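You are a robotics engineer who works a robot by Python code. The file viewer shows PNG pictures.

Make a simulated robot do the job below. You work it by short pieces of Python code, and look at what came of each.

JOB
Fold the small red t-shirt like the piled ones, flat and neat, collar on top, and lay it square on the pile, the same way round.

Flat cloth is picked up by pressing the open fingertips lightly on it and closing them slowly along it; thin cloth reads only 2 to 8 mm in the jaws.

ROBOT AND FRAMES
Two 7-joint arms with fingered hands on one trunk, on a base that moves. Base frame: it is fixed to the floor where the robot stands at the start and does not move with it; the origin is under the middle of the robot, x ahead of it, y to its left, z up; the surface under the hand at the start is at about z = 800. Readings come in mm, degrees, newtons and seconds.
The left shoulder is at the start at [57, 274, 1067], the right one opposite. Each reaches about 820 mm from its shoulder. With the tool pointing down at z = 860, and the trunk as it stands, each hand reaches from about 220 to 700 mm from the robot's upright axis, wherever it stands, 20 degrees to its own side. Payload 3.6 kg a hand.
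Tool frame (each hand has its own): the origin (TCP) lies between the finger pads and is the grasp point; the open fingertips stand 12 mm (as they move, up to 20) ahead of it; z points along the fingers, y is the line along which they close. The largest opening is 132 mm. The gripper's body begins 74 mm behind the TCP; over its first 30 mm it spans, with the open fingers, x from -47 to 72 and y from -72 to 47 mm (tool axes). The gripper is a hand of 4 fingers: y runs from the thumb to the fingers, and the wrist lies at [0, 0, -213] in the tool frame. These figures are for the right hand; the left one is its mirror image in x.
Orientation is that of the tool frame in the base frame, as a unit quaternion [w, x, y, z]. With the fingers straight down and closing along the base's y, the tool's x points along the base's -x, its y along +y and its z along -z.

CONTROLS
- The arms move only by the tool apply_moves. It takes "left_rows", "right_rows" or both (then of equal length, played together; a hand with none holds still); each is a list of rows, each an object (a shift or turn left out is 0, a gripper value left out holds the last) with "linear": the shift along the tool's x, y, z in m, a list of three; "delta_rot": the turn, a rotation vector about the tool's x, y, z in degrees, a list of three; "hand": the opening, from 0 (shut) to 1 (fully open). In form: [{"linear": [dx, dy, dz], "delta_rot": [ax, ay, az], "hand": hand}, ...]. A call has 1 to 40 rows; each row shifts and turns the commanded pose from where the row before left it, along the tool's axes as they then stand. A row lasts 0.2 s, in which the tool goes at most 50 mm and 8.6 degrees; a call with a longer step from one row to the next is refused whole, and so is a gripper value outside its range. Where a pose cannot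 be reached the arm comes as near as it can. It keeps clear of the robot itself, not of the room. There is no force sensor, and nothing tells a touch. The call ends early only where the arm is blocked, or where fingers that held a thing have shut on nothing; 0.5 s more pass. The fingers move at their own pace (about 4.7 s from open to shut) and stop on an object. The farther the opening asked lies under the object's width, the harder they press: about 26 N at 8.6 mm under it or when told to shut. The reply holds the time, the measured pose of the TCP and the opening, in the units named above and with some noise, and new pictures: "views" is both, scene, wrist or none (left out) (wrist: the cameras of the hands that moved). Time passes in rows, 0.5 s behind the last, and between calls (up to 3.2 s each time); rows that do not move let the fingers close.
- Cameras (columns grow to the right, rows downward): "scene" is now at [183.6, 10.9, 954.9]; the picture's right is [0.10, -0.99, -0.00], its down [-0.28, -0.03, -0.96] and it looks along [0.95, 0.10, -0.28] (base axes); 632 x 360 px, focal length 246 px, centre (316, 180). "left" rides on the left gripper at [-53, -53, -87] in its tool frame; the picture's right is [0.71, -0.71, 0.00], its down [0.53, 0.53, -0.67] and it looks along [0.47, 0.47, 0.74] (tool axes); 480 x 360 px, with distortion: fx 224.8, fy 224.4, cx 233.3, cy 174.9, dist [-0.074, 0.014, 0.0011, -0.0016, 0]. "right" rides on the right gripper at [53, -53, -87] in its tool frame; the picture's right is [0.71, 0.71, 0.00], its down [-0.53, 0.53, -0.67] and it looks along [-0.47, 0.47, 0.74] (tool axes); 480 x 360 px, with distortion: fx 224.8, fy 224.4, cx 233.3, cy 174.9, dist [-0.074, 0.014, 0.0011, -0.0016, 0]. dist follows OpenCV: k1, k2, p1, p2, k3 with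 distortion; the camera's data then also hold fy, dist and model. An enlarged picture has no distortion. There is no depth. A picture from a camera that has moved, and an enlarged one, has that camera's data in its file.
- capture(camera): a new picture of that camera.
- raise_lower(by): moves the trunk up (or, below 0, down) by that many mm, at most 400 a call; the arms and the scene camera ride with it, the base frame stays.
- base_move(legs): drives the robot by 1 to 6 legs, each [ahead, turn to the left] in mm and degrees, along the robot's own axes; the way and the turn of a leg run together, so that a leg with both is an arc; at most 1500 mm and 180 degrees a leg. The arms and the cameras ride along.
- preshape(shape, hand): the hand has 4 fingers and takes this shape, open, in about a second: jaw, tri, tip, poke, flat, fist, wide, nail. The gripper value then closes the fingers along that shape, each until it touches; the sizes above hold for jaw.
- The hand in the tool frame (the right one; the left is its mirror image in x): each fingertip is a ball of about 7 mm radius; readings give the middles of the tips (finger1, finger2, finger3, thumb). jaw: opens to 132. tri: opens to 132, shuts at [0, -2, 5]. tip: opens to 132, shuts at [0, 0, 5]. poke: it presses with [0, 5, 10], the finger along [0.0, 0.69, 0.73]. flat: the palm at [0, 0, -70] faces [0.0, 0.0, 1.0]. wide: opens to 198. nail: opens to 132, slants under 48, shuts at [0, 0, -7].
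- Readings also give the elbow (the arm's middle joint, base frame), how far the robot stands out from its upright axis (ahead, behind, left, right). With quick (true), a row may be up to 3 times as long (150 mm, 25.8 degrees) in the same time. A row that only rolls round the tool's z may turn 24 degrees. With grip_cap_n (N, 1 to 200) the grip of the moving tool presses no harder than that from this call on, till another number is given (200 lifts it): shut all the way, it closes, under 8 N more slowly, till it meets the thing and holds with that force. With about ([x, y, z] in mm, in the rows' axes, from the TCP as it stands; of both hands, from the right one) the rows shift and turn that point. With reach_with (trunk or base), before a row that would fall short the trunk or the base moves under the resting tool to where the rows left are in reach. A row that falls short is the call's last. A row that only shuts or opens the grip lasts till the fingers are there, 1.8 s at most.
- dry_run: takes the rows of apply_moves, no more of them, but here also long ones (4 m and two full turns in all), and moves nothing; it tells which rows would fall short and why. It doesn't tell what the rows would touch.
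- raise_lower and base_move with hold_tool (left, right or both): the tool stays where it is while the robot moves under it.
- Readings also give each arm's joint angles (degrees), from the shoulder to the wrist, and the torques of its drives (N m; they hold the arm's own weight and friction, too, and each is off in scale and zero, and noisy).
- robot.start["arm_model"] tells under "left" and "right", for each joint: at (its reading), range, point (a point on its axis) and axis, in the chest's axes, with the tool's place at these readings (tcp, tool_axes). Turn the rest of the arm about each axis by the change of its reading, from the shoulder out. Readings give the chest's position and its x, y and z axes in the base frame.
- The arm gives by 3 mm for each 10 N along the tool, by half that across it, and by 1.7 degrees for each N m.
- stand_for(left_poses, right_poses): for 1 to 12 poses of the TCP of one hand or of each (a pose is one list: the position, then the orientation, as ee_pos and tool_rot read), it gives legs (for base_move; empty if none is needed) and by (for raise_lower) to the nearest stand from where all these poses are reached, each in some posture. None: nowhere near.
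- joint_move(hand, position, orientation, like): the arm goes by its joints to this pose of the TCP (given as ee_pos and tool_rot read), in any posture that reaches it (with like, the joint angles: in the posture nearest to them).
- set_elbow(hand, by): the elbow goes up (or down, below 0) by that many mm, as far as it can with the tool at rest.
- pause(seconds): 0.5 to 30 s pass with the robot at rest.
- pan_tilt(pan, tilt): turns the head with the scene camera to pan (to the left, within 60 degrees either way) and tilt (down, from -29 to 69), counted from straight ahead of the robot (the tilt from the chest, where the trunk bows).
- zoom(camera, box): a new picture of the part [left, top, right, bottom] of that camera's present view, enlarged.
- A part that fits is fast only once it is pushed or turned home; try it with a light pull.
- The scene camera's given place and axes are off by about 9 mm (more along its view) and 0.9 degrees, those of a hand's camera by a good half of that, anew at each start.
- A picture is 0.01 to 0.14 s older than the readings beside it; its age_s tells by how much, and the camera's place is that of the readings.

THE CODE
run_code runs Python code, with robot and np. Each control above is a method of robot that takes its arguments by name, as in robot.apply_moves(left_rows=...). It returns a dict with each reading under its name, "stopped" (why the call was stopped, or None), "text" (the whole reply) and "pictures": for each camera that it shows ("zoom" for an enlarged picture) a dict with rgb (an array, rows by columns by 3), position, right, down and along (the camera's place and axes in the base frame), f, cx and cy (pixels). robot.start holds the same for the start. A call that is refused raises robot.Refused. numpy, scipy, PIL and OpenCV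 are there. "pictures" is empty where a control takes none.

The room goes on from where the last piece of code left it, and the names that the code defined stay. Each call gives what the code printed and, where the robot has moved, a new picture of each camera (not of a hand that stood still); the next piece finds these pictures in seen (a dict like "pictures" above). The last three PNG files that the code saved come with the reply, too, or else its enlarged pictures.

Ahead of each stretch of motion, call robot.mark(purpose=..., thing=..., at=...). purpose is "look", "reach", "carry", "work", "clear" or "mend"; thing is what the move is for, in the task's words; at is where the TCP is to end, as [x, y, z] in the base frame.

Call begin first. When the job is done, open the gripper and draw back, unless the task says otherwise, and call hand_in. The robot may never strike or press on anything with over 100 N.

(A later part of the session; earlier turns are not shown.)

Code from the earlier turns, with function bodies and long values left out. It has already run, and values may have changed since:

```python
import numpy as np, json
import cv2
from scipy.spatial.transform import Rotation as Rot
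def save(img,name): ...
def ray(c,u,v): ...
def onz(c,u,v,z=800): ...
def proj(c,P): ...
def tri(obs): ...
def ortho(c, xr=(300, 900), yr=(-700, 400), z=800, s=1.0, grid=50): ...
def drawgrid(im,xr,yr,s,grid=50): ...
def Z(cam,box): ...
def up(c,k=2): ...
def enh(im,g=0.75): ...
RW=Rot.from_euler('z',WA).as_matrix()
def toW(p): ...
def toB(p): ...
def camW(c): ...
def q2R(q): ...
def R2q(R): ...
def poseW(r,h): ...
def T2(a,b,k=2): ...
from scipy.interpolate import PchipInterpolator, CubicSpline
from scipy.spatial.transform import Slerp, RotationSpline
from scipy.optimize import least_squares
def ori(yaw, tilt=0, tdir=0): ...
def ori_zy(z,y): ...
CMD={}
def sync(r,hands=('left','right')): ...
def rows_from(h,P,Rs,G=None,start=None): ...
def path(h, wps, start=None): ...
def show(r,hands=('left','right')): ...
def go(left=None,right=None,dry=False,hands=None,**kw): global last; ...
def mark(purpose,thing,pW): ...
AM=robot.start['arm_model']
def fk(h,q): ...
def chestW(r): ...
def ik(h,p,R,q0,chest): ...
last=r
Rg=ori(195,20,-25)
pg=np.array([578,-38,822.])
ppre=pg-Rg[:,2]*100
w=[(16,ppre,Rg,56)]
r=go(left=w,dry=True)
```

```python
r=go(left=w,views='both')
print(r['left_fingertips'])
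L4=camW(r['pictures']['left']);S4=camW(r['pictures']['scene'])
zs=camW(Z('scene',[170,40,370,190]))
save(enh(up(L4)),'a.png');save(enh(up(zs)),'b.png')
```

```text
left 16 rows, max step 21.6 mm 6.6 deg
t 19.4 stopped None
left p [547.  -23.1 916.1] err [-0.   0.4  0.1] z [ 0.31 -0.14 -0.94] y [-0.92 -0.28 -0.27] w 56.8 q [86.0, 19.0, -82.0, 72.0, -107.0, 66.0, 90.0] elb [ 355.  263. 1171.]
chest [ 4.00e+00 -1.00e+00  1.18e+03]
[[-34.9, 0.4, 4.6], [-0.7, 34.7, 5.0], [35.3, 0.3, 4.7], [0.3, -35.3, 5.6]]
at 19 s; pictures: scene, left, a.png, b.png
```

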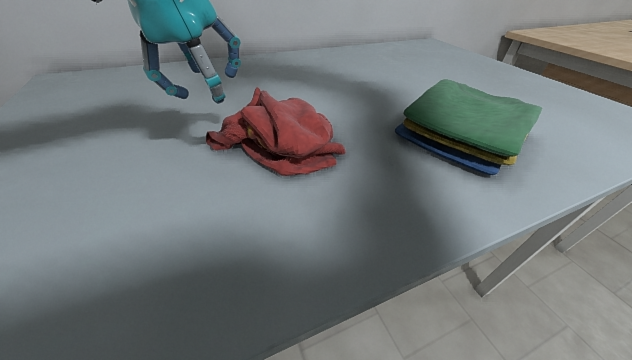

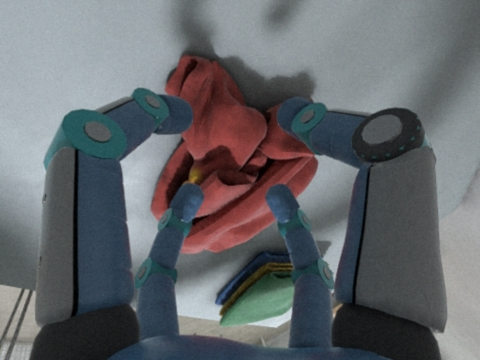

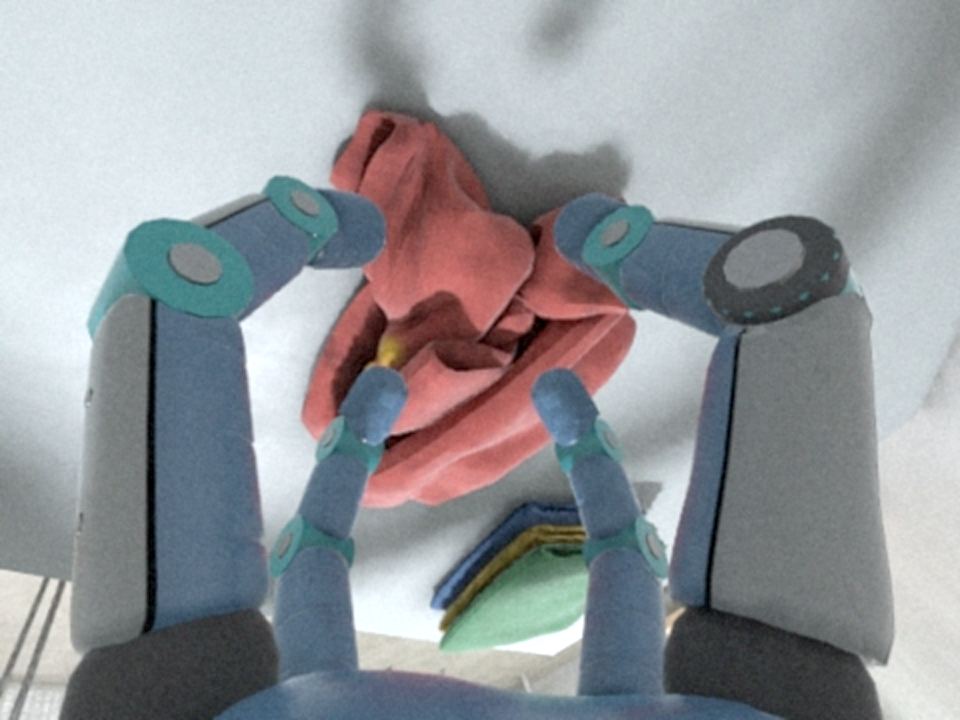

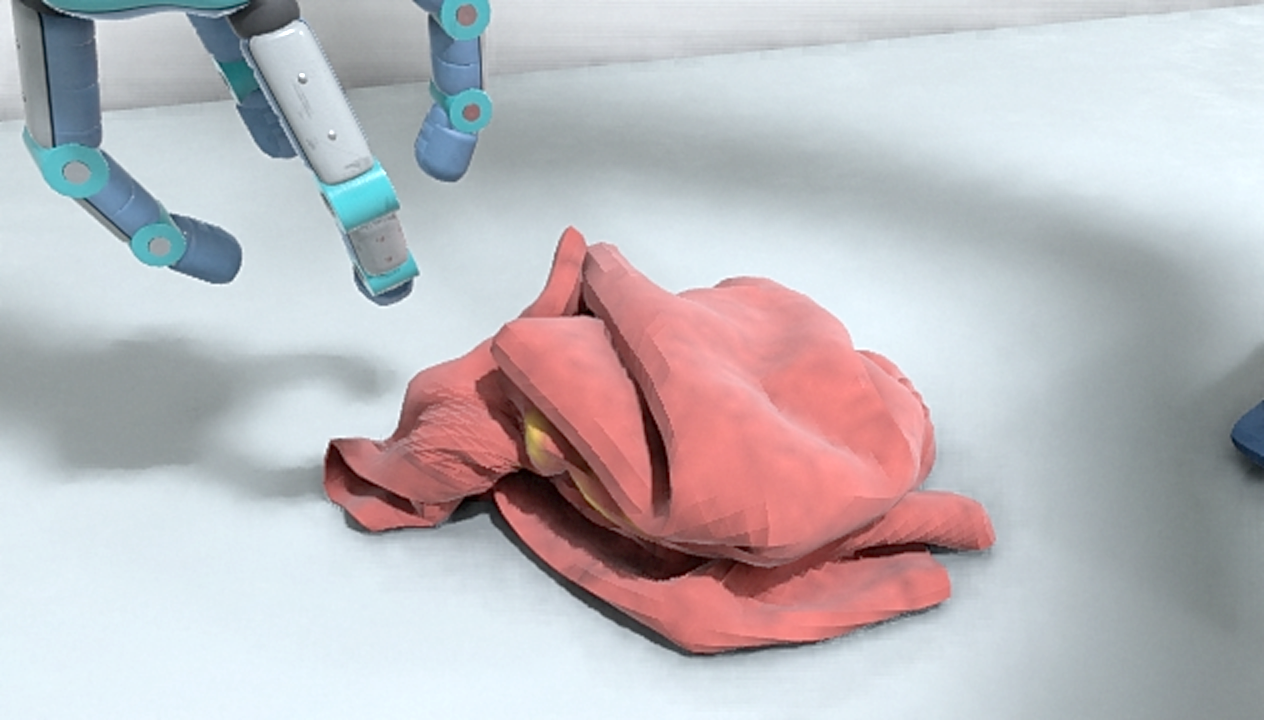

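```python
def tipsW(r,h):
    p,R=poseW(r,h); return np.array(r[h+'_fingertips'])@R.T+p
def overlay(c,P,k=2,rad=7,col=(255,255,0),im=None):
    im=enh(up(c,k)) if im is None else im
    for p in np.atleast_2d(P):
        u,v=proj(c,p); d=(p-c['position'])@c['along']
        if d>1: cv2.circle(im,(int(round((u+0.0)*k)),int(round((v+0.0)*k))),max(2,int(rad*c['f']*k/d)),col,1)
    return im
r4=last
T=tipsW(last,'left'); print(T.round(1))
zl=camW(Z('left',[150,45,330,230]))
save(overlay(zl,T),'a.png'); save(overlay(zs,T),'b.png')
print(proj(zl,T).round(1)*2,proj(zs,T).round(1)*2)
```

```text
[[540.1   9.3 904. ]
 [516.4 -32.9 902. ]
 [556.2 -57.4 919.3]
 [581.3 -14.3 920.3]]
[[248.4 314.6]
 [297.2 582.2]
 [604.6 588.2]
 [656.  307.6]] [[229.6 286.8]
 [388.  302.4]
 [441.2 184.8]
 [289.8 173.4]]
at 19 s; pictures: a.png, b.png
```

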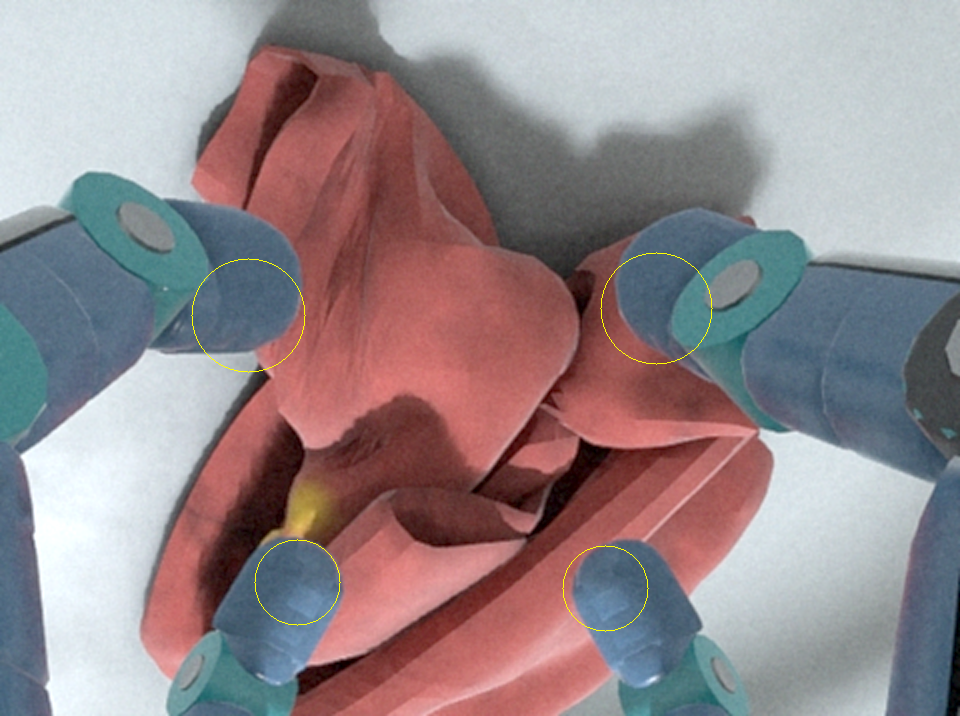

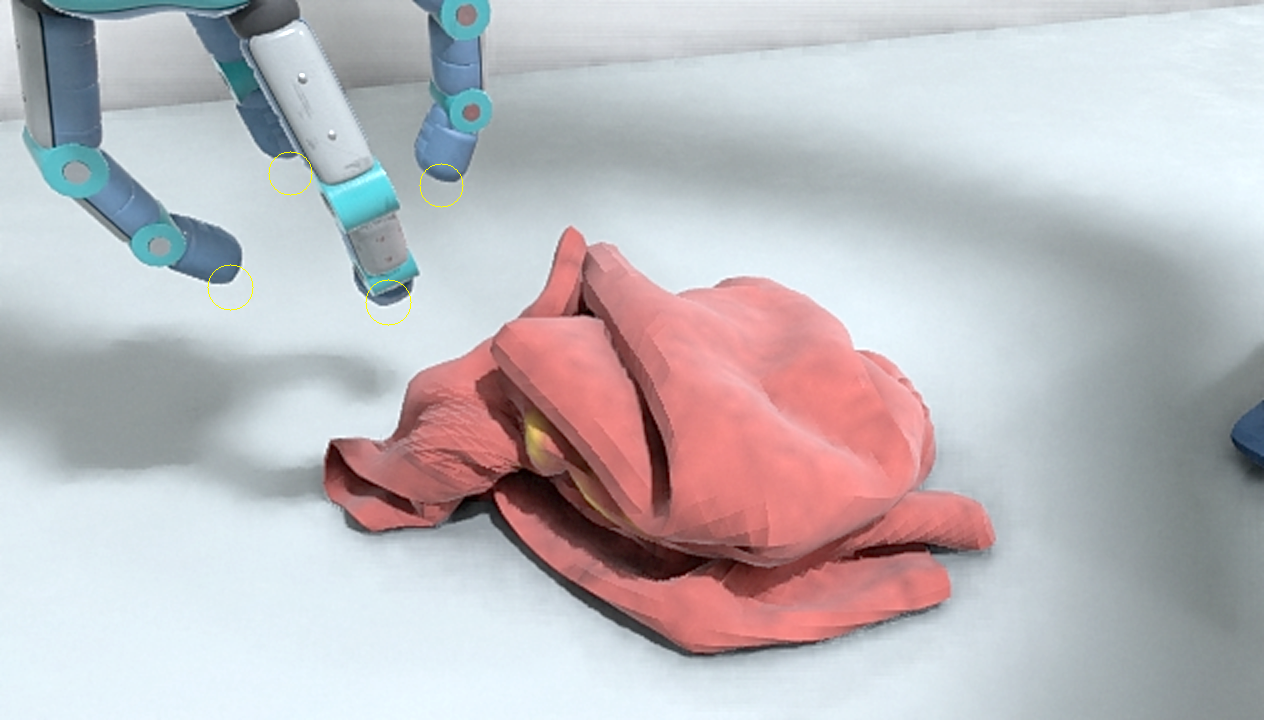

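```python
def adj(c,dp=(0,0,0),dr=(0,0,0)):
    # dp, dr in the camera's own axes (right, down, along)
    d=dict(c); M=np.stack([c['right'],c['down'],c['along']],1)
    d['position']=np.asarray(c['position'])+M@np.asarray(dp,float)
    M2=M@Rot.from_rotvec(np.radians(dr)).as_matrix()
    d['right'],d['down'],d['along']=M2.T
    return d
zs2=adj(zs,dr=(-0.85,0,0))
print(proj(zs2,T).round()*2)
def TT(*o,k=2):
    P,e=tri([(c,u/k,v/k) for c,u,v in o]); return P.round(1),np.round(e,1)
print('cuff top',TT((zs2,331,441),(zl,268,47)))
print('cuff low',TT((zs2,365,530),(zl,193,182)))
print('bump',TT((zs2,425,372),(zl,545,265)))
print('fold corner',TT((zs2,497,330),(zl,385,493)))
print('spike',TT((zs2,571,228),(zl,757,431)))
print('armpit',TT((zs2,520,468),(zl,305,447)))
for z in (805,820,835): print(z,[onz(zl,u/2,v/2,z).round() for u,v in [(385,75),(495,240),(575,310),(490,330),(400,250)]])
save(ortho(zl,(480,660),(-140,40),825,4.0,grid=20),'a.png')
```

```text
[[226. 268.]
 [386. 284.]
 [438. 164.]
 [286. 152.]]
cuff top (array([564.5,   5.7, 826.7]), array([6., 6.]))
cuff low (array([534.4,  -3.8, 809.6]), array([0.1, 0.1]))
bump (array([583.2, -42.8, 843.9]), array([7.3, 7.3]))
fold corner (array([531.4, -58.9, 871.9]), array([4.1, 4.1]))
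spike (array([ 605.5, -101.9,  874.1]), array([0.4, 0.4]))
armpit (array([516.4, -59.1, 832.9]), array([0.8, 0.8]))
805 [array([582., -12., 805.]), array([585., -62., 805.]), array([595., -96., 805.]), array([571., -84., 805.]), array([563., -48., 805.])]
820 [array([580.,  -7., 820.]), array([583., -53., 820.]), array([592., -84., 820.]), array([570., -73., 820.]), array([563., -40., 820.])]
835 [array([578.,  -2., 835.]), array([581., -44., 835.]), array([589., -73., 835.]), array([569., -63., 835.]), array([562., -32., 835.])]
at 19 s; pictures: a.png
```

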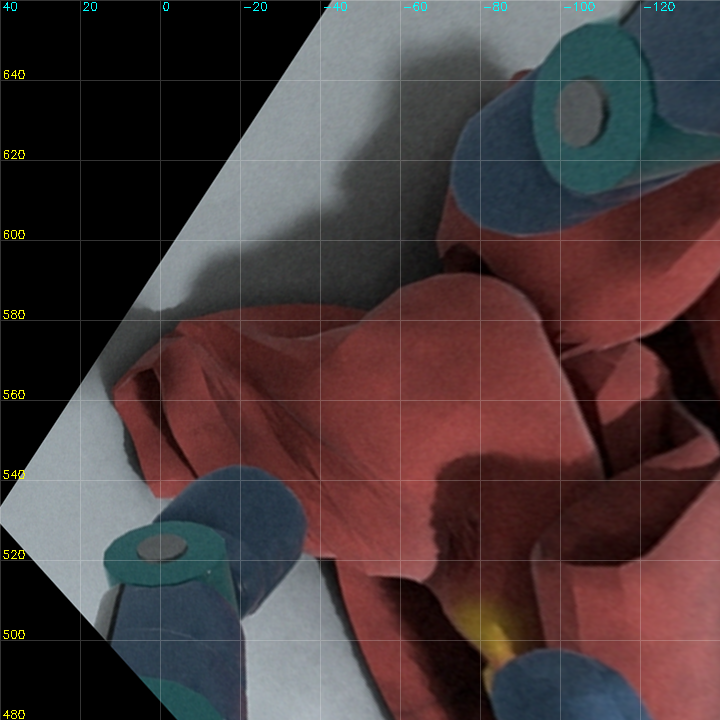

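```python
pg=np.array([568,-36,824.])
mark('reach','red t-shirt sleeve',pg)
r=go(left=[(3,pg-Rg[:,2]*40,None,48),(3,pg,None)])
r=go(left=[(1,None,None,0),(1,None,None,0),(2,None,None)],views='wrist')
print(r['left_fingertips'])
save(enh(up(r['pictures']['left'])),'a.png')
mark('work','red t-shirt: lift it by the sleeve',[520,0,960])
r=go(left=[(6,[535,-10,950],None)],views='both')
print(r['left_fingertips'])
save(enh(up(Z('scene',[150,10,390,190]))),'b.png')
```

```text
left 6 rows, max step 20.4 mm 0.0 deg
t 21.2 stopped None
left p [566.8 -35.4 827.4] err [-1.2  0.6  3.4] z [ 0.31 -0.15 -0.94] y [-0.92 -0.28 -0.26] w 48.3 q [79.0, 8.0, -85.0, 53.0, -109.0, 57.0, 81.0] elb [ 339.  220. 1115.]
chest [   3.   -0. 1180.]
left 4 rows, max step 0.0 mm 0.0 deg
t 24.1 stopped None
left p [567.7 -35.6 826.6] err [-0.3  0.4  2.6] z [ 0.31 -0.14 -0.94] y [-0.92 -0.28 -0.27] w 0.0 q [79.0, 8.0, -85.0, 53.0, -109.0, 57.0, 82.0] elb [ 339.  220. 1114.]
chest [ 3.00e+00 -1.00e+00  1.18e+03]
[[-9.7, 0.0, 8.1], [1.0, 9.6, 4.2], [10.6, 0.1, 6.5], [0.9, -4.4, 6.1]]
left 6 rows, max step 22.1 mm 0.0 deg
t 25.8 stopped None
left p [535.   -9.6 950.7] err [0.  0.4 0.7] z [ 0.31 -0.14 -0.94] y [-0.92 -0.28 -0.26] w 0.0 q [89.0, 24.0, -82.0, 80.0, -104.0, 68.0, 92.0] elb [ 356.  285. 1195.]
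chest [ 4.00e+00 -1.00e+00  1.18e+03]
[[-8.1, -0.8, 7.1], [-0.1, 8.6, 5.5], [10.6, 0.1, 6.5], [0.0, -3.8, 5.9]]
at 26 s; pictures: scene, left, a.png, b.png
```

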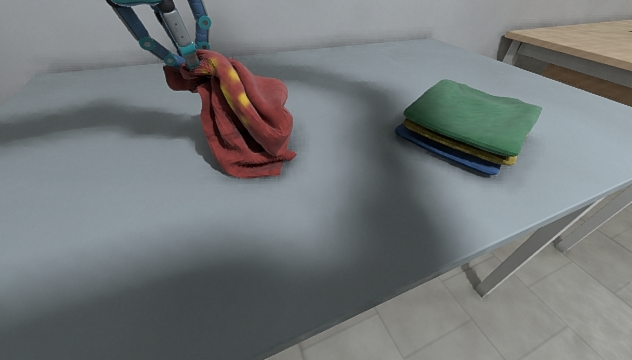

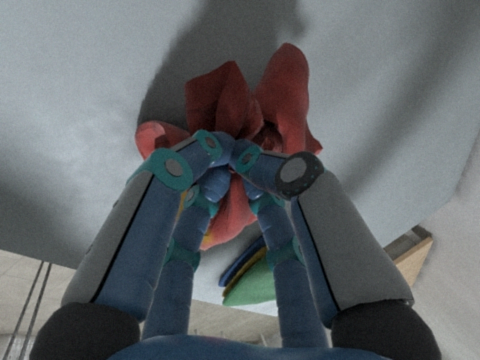

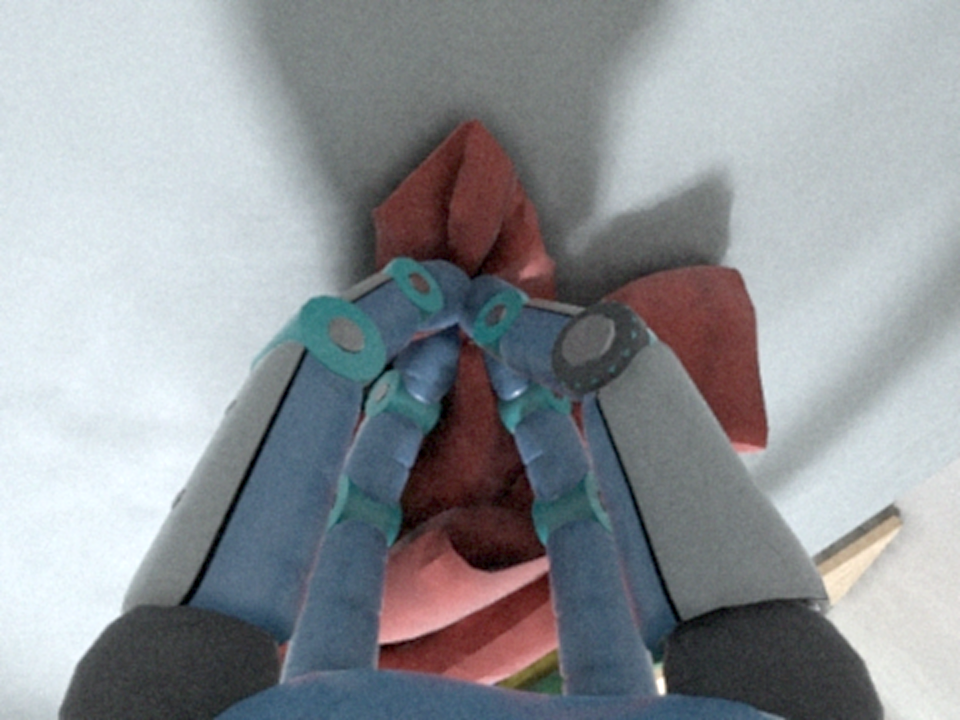

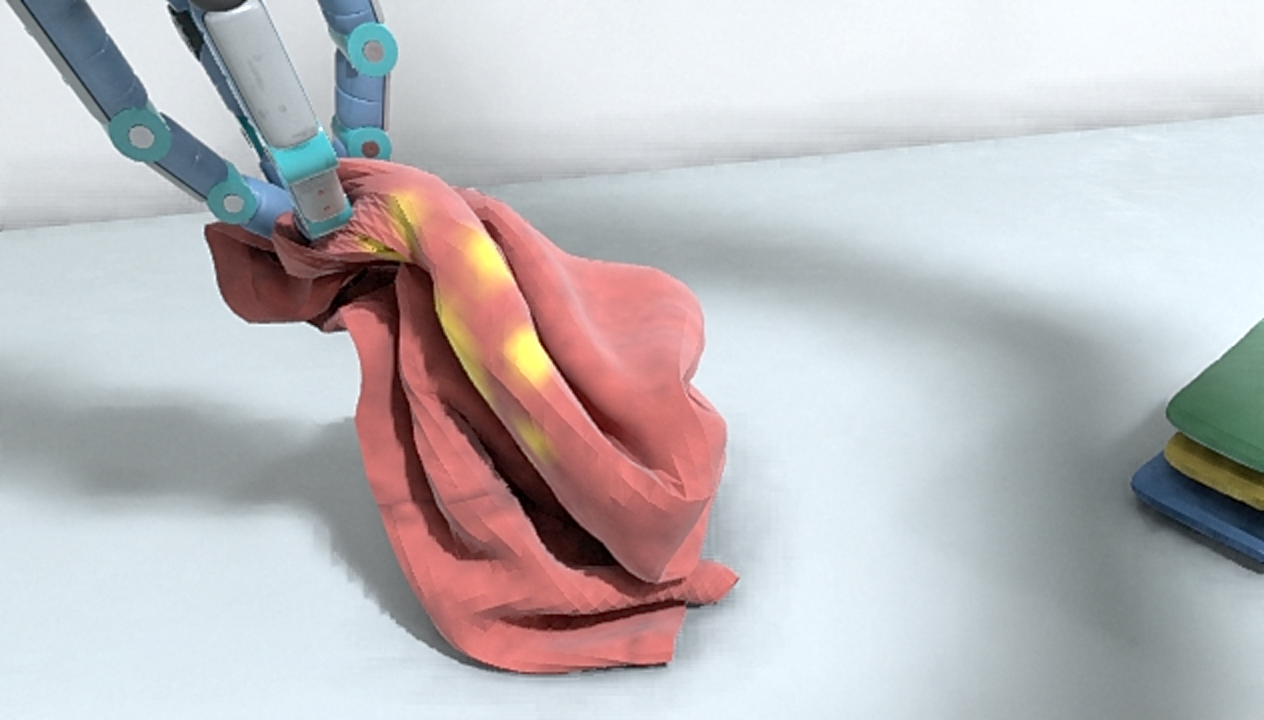

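```python
R2_=ori(195,55,-35)
w=[(13,[500,50,1310],R2_)]
r=go(left=w,dry=True)
mark('work','red t-shirt: let it hang out',[500,50,1310])
r=go(left=w)
r=robot.pan_tilt(pan=3,tilt=2); last=r
S5=camW(r['pictures']['scene'])
save(enh(up(Z('scene',[150,0,450,360]))),'b.png')
```

```text
left 13 rows, max step 28.2 mm 2.7 deg
every row is in reach
left fingertips at the last pose, as now bent (base frame): [[691.0, 96.0, 1302.0], [681.0, 88.0, 1303.0], [688.0, 82.0, 1313.0], [692.0, 91.0, 1309.0]]
left 13 rows, max step 28.2 mm 2.7 deg
t 32.4 stopped None
left p [ 499.3   50.2 1311.3] err [-0.7  0.2  1.3] z [ 0.67 -0.46 -0.58] y [-0.74 -0.42 -0.53] w 0.0 q [106.0, 55.0, -58.0, 106.0, -100.0, 69.0, 98.0] elb [ 291.  414. 1336.]
chest [ 3.000e+00 -1.000e+00  1.181e+03]
at 34 s; pictures: scene, left, b.png
```

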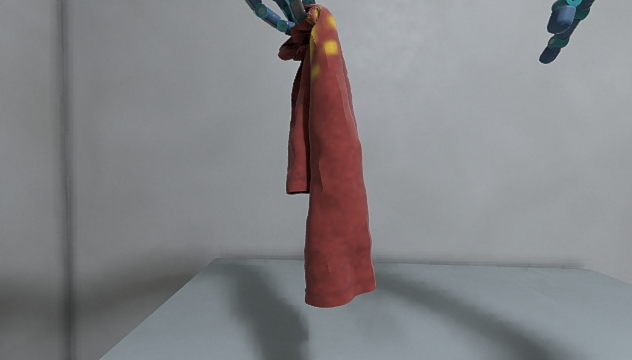

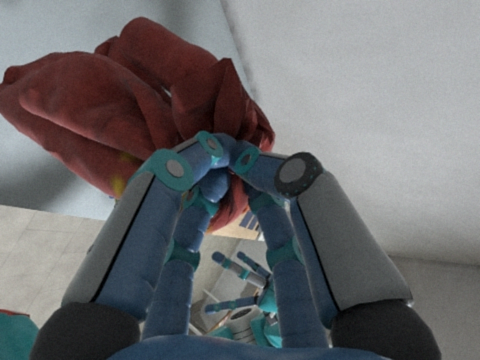

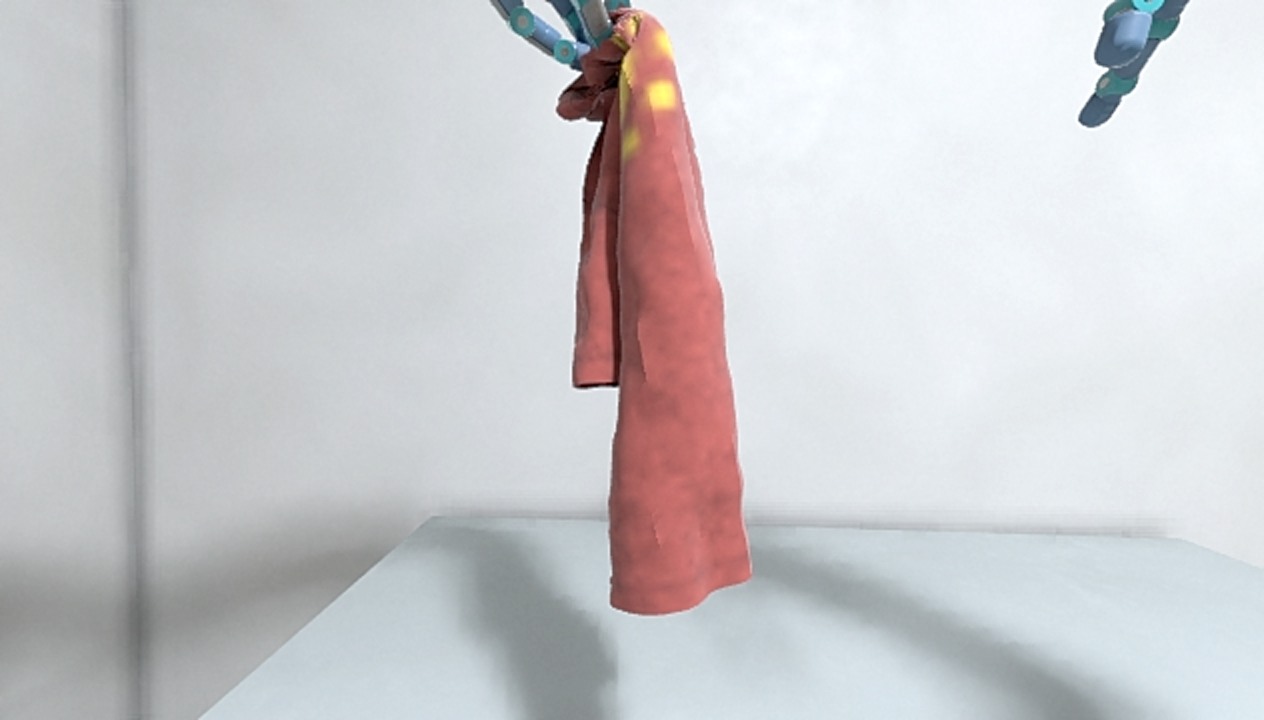

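```python
L5=camW(seen['left'])
R5=camW(robot.capture(camera='right')['pictures']['right'])
zl5=camW(Z('left',[0,0,300,225]))
def crop_up(c,box,k): 
    im=c['rgb'][box[1]:box[3],box[0]:box[2]]; return cv2.resize(im,None,fx=k,fy=k,interpolation=cv2.INTER_CUBIC)
a=Z('scene',[220,0,420,114]);b=Z('scene',[220,105,420,219]);c_=Z('scene',[220,205,420,319])
save(enh(np.vstack([a['rgb'],b['rgb'],c_['rgb']])),'a.png');save(enh(up(zl5),0.6),'b.png');save(enh(up(R5)),'c.png')
```

```text
at 34 s; pictures: a.png, b.png, c.png
```

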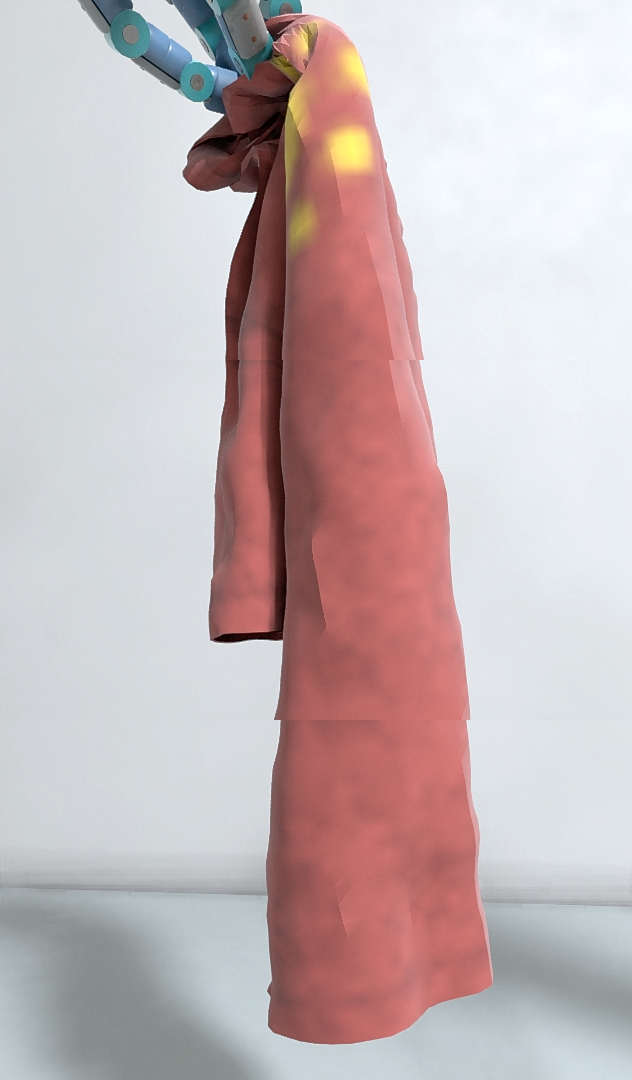

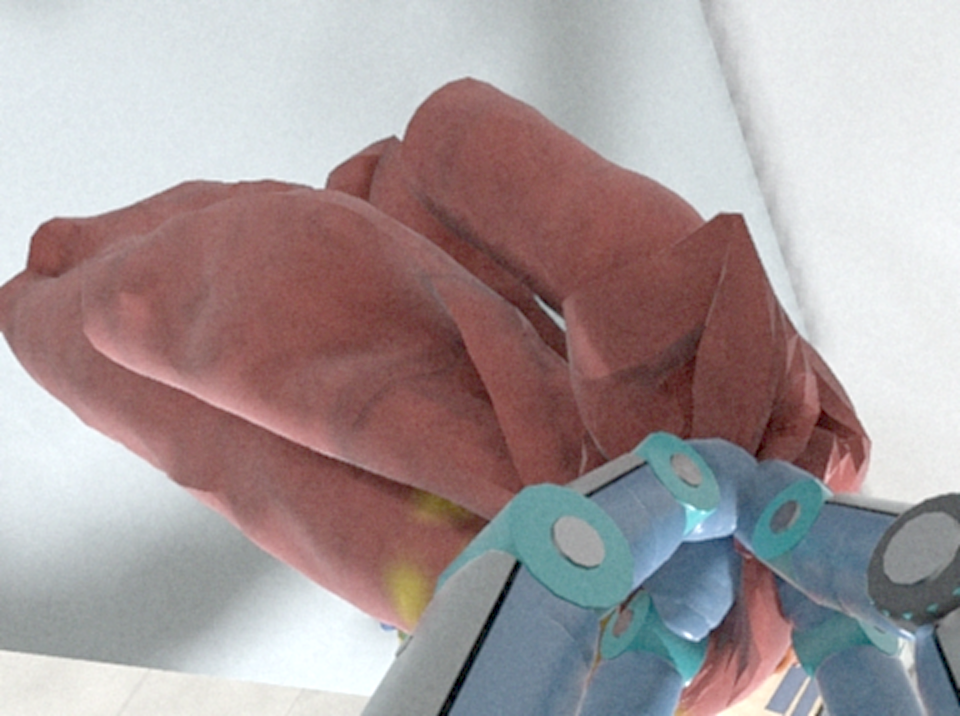

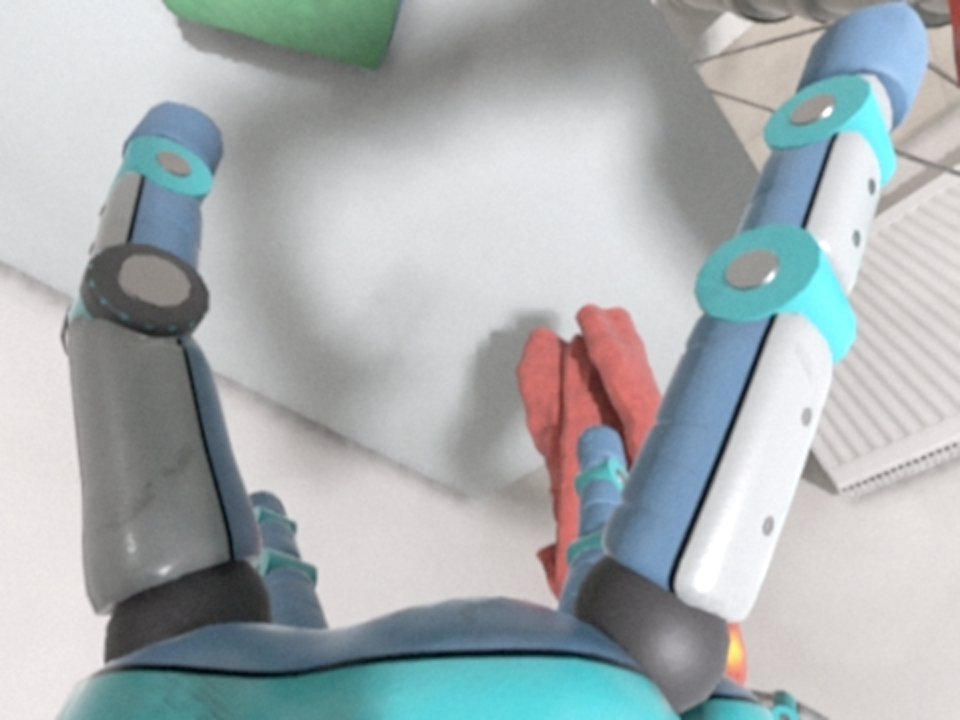

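```python
print('sleeve end',TT((R5,541,329),(zl5,395,138)),TT((R5,520,370),(zl5,467,78)))
print('hem low',TT((R5,588,307),(S5,375*2,291*2)))
for y in (20,50,80):
    d=ray(R5,270,276);p=R5['position'];print('neck spike if y',y,(p+d*(y-p[1])/d[1]).round(), end=' ')
    d=ray(R5,270,165);print('sleeve end',(p+d*(y-p[1])/d[1]).round())
def hor(heading,pitch=0,roll=45):
    a=np.radians(heading);b=np.radians(pitch)
    z=np.array([np.cos(a)*np.cos(b),np.sin(a)*np.cos(b),-np.sin(b)]); s=np.array([-np.sin(a),np.cos(a),0]); u=np.cross(z,s)
    y=np.cos(np.radians(roll))*s+np.sin(np.radians(roll))*u
    return ori_zy(z,y)
RL=Rot.from_euler('z',-65,degrees=True).as_matrix()@ori(195,45,-30)
RR=hor(75,15,45)
wl=[(15,[480,50,1310],RL)]; wr=[(15,[440,-170,1070],RR,90)]
r=go(left=wl,right=wr,dry=True)
print(RR.round(2))
```

```text
sleeve end (array([575.4, -33. , 966.2]), array([47.4, 47.4])) (array([614.9, -22.3, 998.5]), array([45.3, 45.3]))
hem low (array([462.5, -48.5, 986.7]), array([1.1, 1.1]))
neck spike if y 20 [ 605.   20. 1168.] sleeve end [564.  20. 879.]
neck spike if y 50 [ 626.   50. 1152.] sleeve end [582.  50. 838.]
neck spike if y 80 [ 648.   80. 1136.] sleeve end [600.  80. 797.]
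left 15 rows, max step 1.3 mm 4.3 deg
right 15 rows, max step 14.4 mm 5.3 deg
every row is in reach
left fingertips at the last pose, as now bent (base frame): [[670.0, 95.0, 1302.0], [660.0, 101.0, 1302.0], [657.0, 90.0, 1311.0], [667.0, 92.0, 1309.0]]
right fingertips at the last pose, as now bent (base frame): [[512.0, -107.0, 1007.0], [548.0, -74.0, 1118.0], [651.0, -134.0, 1139.0], [628.0, -142.0, 1019.0]]
[[-0.73 -0.64  0.25]
 [ 0.01  0.36  0.93]
 [-0.68  0.68 -0.26]]
at 34 s; pictures: scene
```

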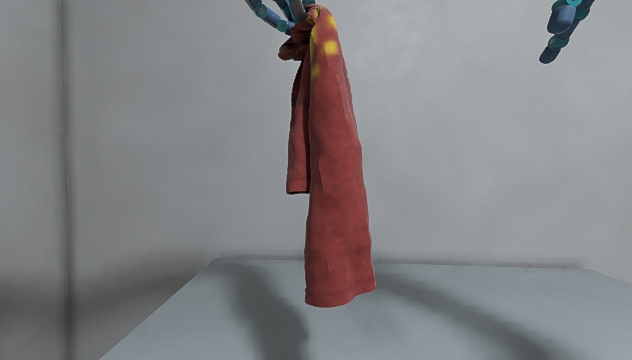

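```python
mark('reach','red t-shirt: other shoulder',[440,-190,1090])
r=robot.preshape(shape='jaw',hand='right')
wl=[(15,[480,50,1310],RL)]; wr=[(15,[440,-190,1090],RR,90)]
r=go(left=wl,right=wr,views='both')
S6=camW(r['pictures']['scene']);R6=camW(r['pictures']['right']);L6=camW(r['pictures']['left'])
def zoomstack(cam,box,n):
    l,t,rr,b=box; hh=(b-t)/n; out=[]
    for i in range(n): out.append(camW(Z(cam,[l,t+i*hh,rr,t+(i+1)*hh])))
    return out
def mosaic(cam,box,k=4):
    # sharp enlarged picture of box, stitched from several zooms; returns a pinhole camera dict
    base=camW(robot.capture(camera=cam)['pictures'][cam]); H,Wd=base['rgb'].shape[:2]
    l,t,rr,b=box; tw,th=Wd/k,H/k
    out=dict(base); out.pop('dist',None); out['f']=base['f']*k; out['fy']=out['f']; out['cx']=(base['cx']-l)*k; out['cy']=(base['cy']-t)*k
    w,h=int((rr-l)*k),int((b-t)*k); img=np.zeros((h,w,3),np.float32); wt=np.zeros((h,w,1),np.float32)
    U,V=np.meshgrid(np.arange(w),np.arange(h))
    P=base['position']+1000*(base['along']+((U-out['cx'])/out['f'])[...,None]*base['right']+((V-out['cy'])/out['f'])[...,None]*base['down'])
    nx=int(np.ceil((rr-l)/(tw*0.9)));ny=int(np.ceil((b-t)/(th*0.9)))
    for x0 in (np.linspace(l,rr-tw,nx) if nx>1 else [(l+rr-tw)/2]):
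        for y0 in (np.linspace(t,b-th,ny) if ny>1 else [(t+b-th)/2]):
            x0=min(max(x0,0),Wd-tw);y0=min(max(y0,0),H-th)
            z=camW(Z(cam,[x0,y0,x0+tw,y0+th]))
            for kk in ('position','right','down','along'): z[kk]=base[kk] if np.degrees(np.arccos(min(1,z['along']@base['along']/np.linalg.norm(z['along'])/np.linalg.norm(base['along']))))<0.7 else z[kk]
            uv=proj(z,P).astype(np.float32); hh,ww=z['rgb'].shape[:2]
            m=np.clip(np.minimum(np.minimum(uv[...,0]+1,ww-uv[...,0]),np.minimum(uv[...,1]+1,hh-uv[...,1])),0,20)[...,None]
            img+=m*cv2.remap(np.ascontiguousarray(z['rgb']),uv[...,0],uv[...,1],cv2.INTER_LINEAR,borderMode=cv2.BORDER_REPLICATE);wt+=m
    out['rgb']=(img/np.maximum(wt,1e-6)).astype(np.uint8)
    return out
M6=mosaic('scene',[240,0,520,330],3)
save(enh(M6['rgb']),'a.png');save(enh(up(R6)),'b.png')
```

```text
left 15 rows, max step 1.3 mm 4.3 deg
right 15 rows, max step 12.7 mm 5.3 deg
t 38.9 stopped None
left p [ 480.5   51.1 1310.5] err [0.5 1.1 0.5] z [-0.06 -0.7  -0.71] y [-0.66  0.56 -0.5 ] w 0.0 q [99.0, 43.0, -44.0, 70.0, -58.0, 89.0, 12.0] elb [ 327.  369. 1295.]
right p [ 439.  -189.6 1090.6] err [-1.   0.4  0.6] z [ 0.25  0.93 -0.26] y [-0.63  0.36  0.69] w 89.8 q [40.0, 78.0, -40.0, 116.0, -34.0, 34.0, 68.0] elb [ 159. -568. 1151.]
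chest [ 3.00e+00 -1.00e+00  1.18e+03]
at 40 s; pictures: scene, right, left, a.png, b.png
```

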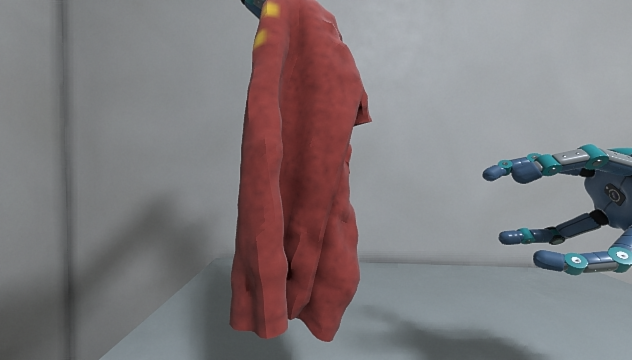

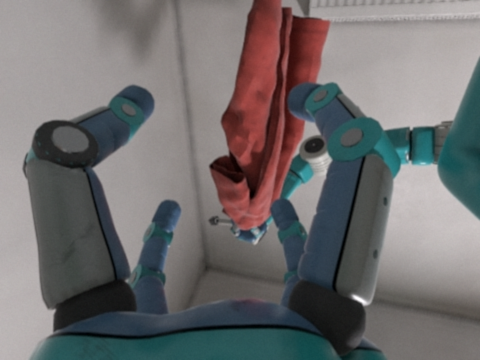

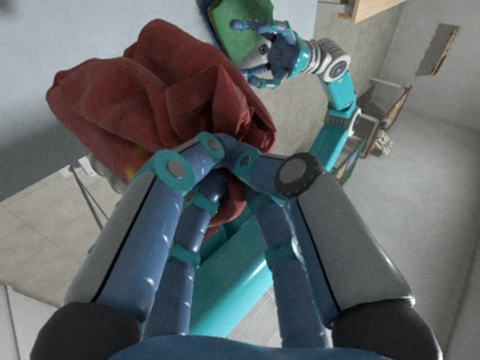

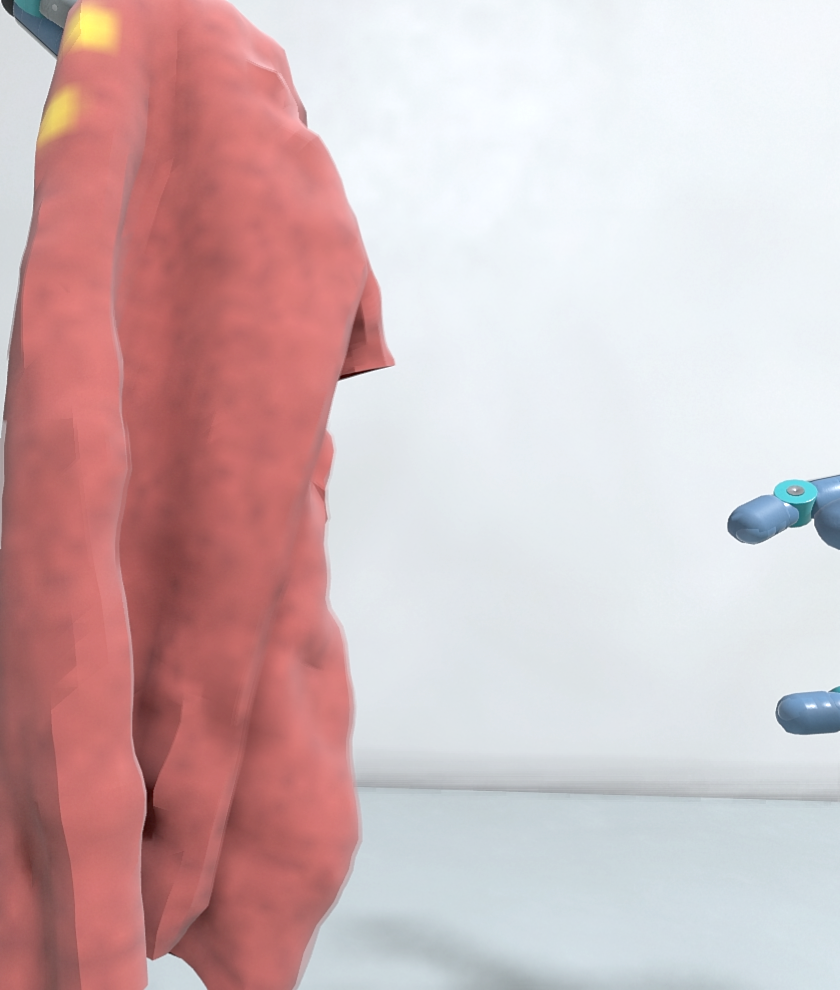

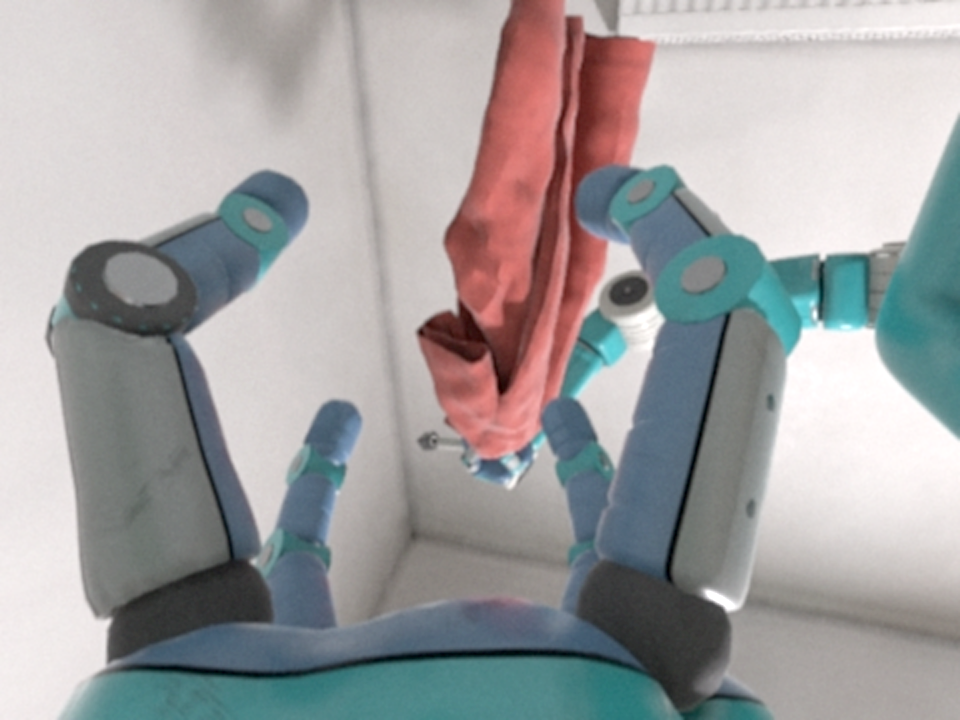

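```python
MR6=mosaic('right',[180,0,340,250],4)
save(enh(MR6['rgb'][::-1,::-1]),'a.png')
ML6=mosaic('left',[20,0,300,240],4)
save(enh(ML6['rgb'],0.6),'b.png')
print(MR6['rgb'].shape)
```

```text
(1000, 640, 3)
at 44 s; pictures: a.png, b.png
```

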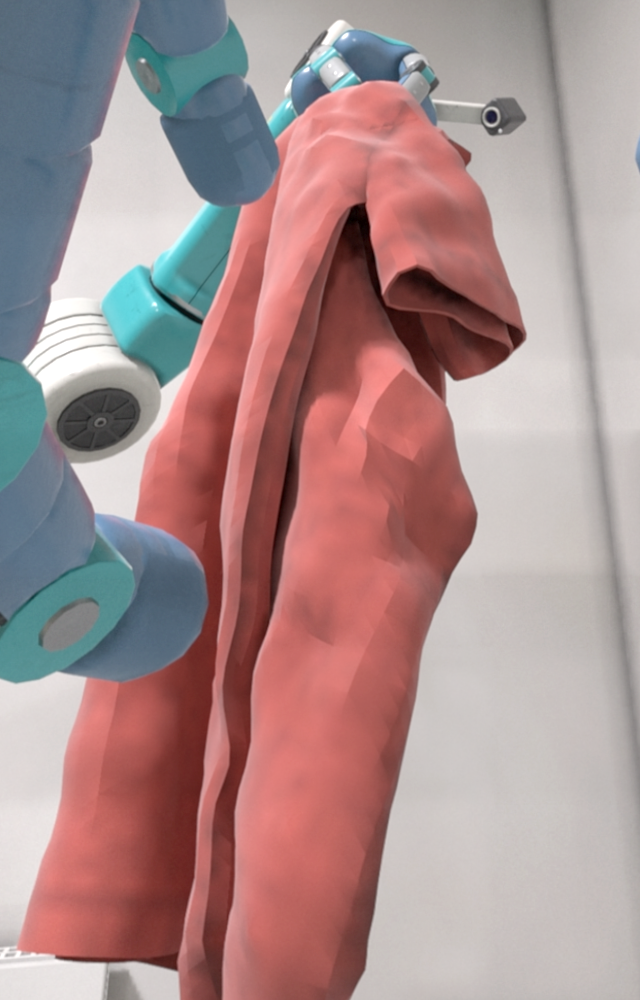

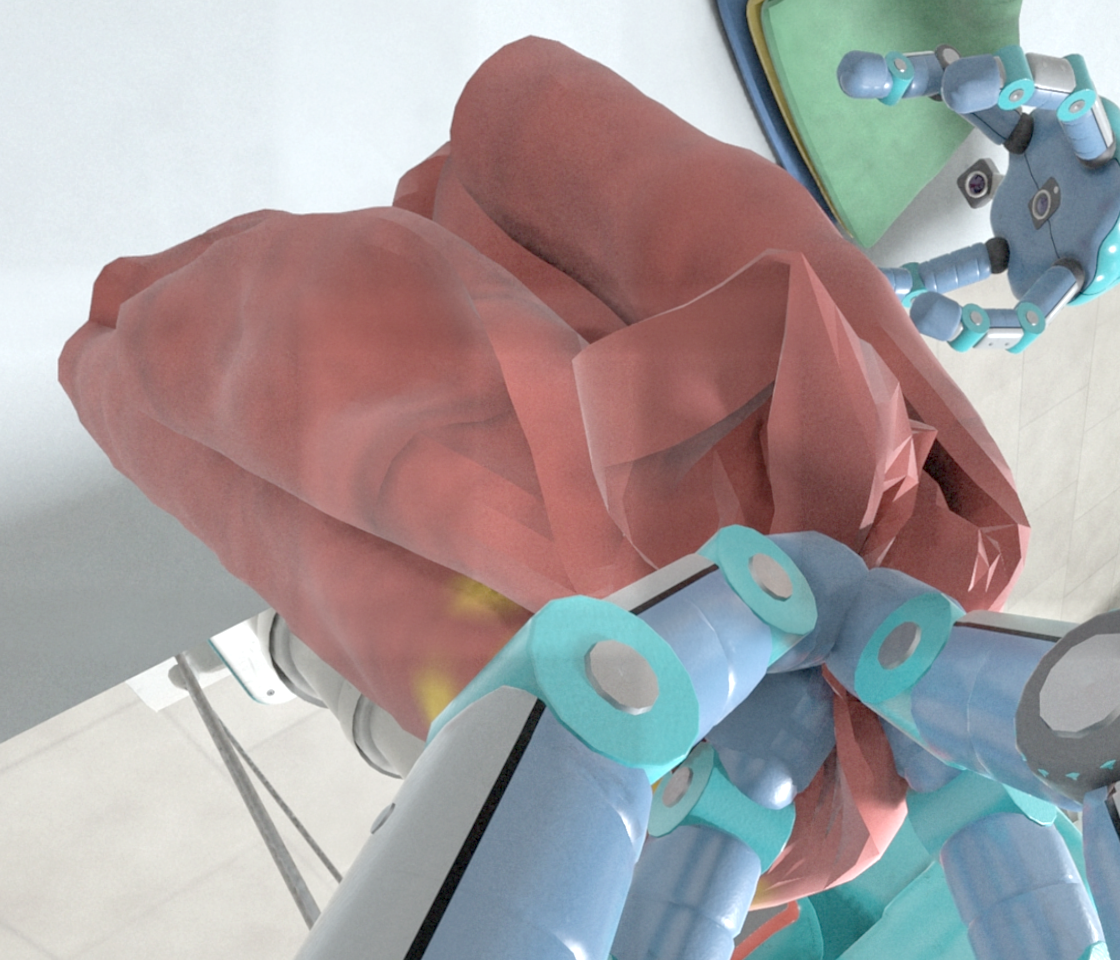

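```python
r6=last
TR=tipsW(r6,'right'); print(TR.round(1))
im=overlay(adj(S6,dr=(-0.85,0,0)),TR,k=2); 
print(proj(adj(M6,dr=(-0.85,0,0)),TR).round(), proj(ML6,TR).round(), (np.array([640,1000])-proj(MR6,TR)).round())
def fl(u,v): return (MR6,639-u,999-v)
M6c=adj(M6,dr=(-0.85,0,0))
print('cuff bend',TT(fl(525,335),(M6c,394,364),k=1))
print('cuff under',TT(fl(385,300),(M6c,340,379),k=1))
for nm,(u,v) in dict(under=(385,300),b1=(420,268),bend=(525,335),top=(455,380),armpit=(358,205),bump=(475,520),bump2=(405,372),hi=(460,150)).items():
    c,uu,vv=fl(u,v); d=ray(c,uu,vv); p=c['position']
    print(nm,[( (p+d*(y-p[1])/d[1]).round().tolist(), proj(M6c,p+d*(y-p[1])/d[1]).round().tolist()) for y in (-60,-30,0,30)])
```

```text
[[ 401.7 -183.8 1053.8]
 [ 408.  -166.5 1124.3]
 [ 478.9 -184.1 1124.1]
 [ 473.4 -202.  1053.8]]
[[908. 744.]
 [841. 504.]
 [747. 503.]
 [797. 684.]] [[831. 282.]
 [919. 320.]
 [950. 107.]
 [849.  91.]] [[ 79. 612.]
 [202. 167.]
 [657. 169.]
 [771. 607.]]
cuff bend (array([ 509.1,  -46.1, 1173.1]), array([12.7, 12.7]))
cuff under (array([ 469.1,  -24.8, 1174.6]), array([2.5, 2.5]))
under [([461.0, -60.0, 1159.0], [439.0, 410.0]), ([468.0, -30.0, 1175.0], [357.0, 372.0]), ([474.0, 0.0, 1190.0], [279.0, 336.0]), ([481.0, 30.0, 1206.0], [204.0, 301.0])]
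b1 [([472.0, -60.0, 1171.0], [433.0, 382.0]), ([480.0, -30.0, 1188.0], [354.0, 343.0]), ([488.0, 0.0, 1206.0], [278.0, 306.0]), ([496.0, 30.0, 1223.0], [207.0, 270.0])]
bend [([505.0, -60.0, 1153.0], [416.0, 438.0]), ([517.0, -30.0, 1167.0], [343.0, 407.0]), ([529.0, 0.0, 1182.0], [277.0, 380.0]), ([541.0, 30.0, 1197.0], [215.0, 354.0])]
top [([482.0, -60.0, 1136.0], [426.0, 474.0]), ([491.0, -30.0, 1148.0], [349.0, 445.0]), ([501.0, 0.0, 1161.0], [277.0, 418.0]), ([510.0, 30.0, 1174.0], [210.0, 392.0])]
armpit [([452.0, -60.0, 1191.0], [446.0, 319.0]), ([458.0, -30.0, 1210.0], [361.0, 270.0]), ([463.0, 0.0, 1230.0], [280.0, 222.0]), ([468.0, 30.0, 1250.0], [202.0, 177.0])]
bump [([487.0, -60.0, 1096.0], [422.0, 571.0]), ([497.0, -30.0, 1103.0], [347.0, 551.0]), ([506.0, 0.0, 1111.0], [277.0, 533.0]), ([516.0, 30.0, 1118.0], [211.0, 516.0])]
bump2 [([467.0, -60.0, 1137.0], [435.0, 470.0]), ([475.0, -30.0, 1150.0], [354.0, 439.0]), ([482.0, 0.0, 1162.0], [278.0, 410.0]), ([489.0, 30.0, 1175.0], [206.0, 382.0])]
hi [([486.0, -60.0, 1217.0], [427.0, 272.0]), ([495.0, -30.0, 1241.0], [350.0, 224.0]), ([505.0, 0.0, 1264.0], [278.0, 179.0]), ([515.0, 30.0, 1287.0], [210.0, 137.0])]
at 44 s; pictures: none, as the robot has not moved
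```

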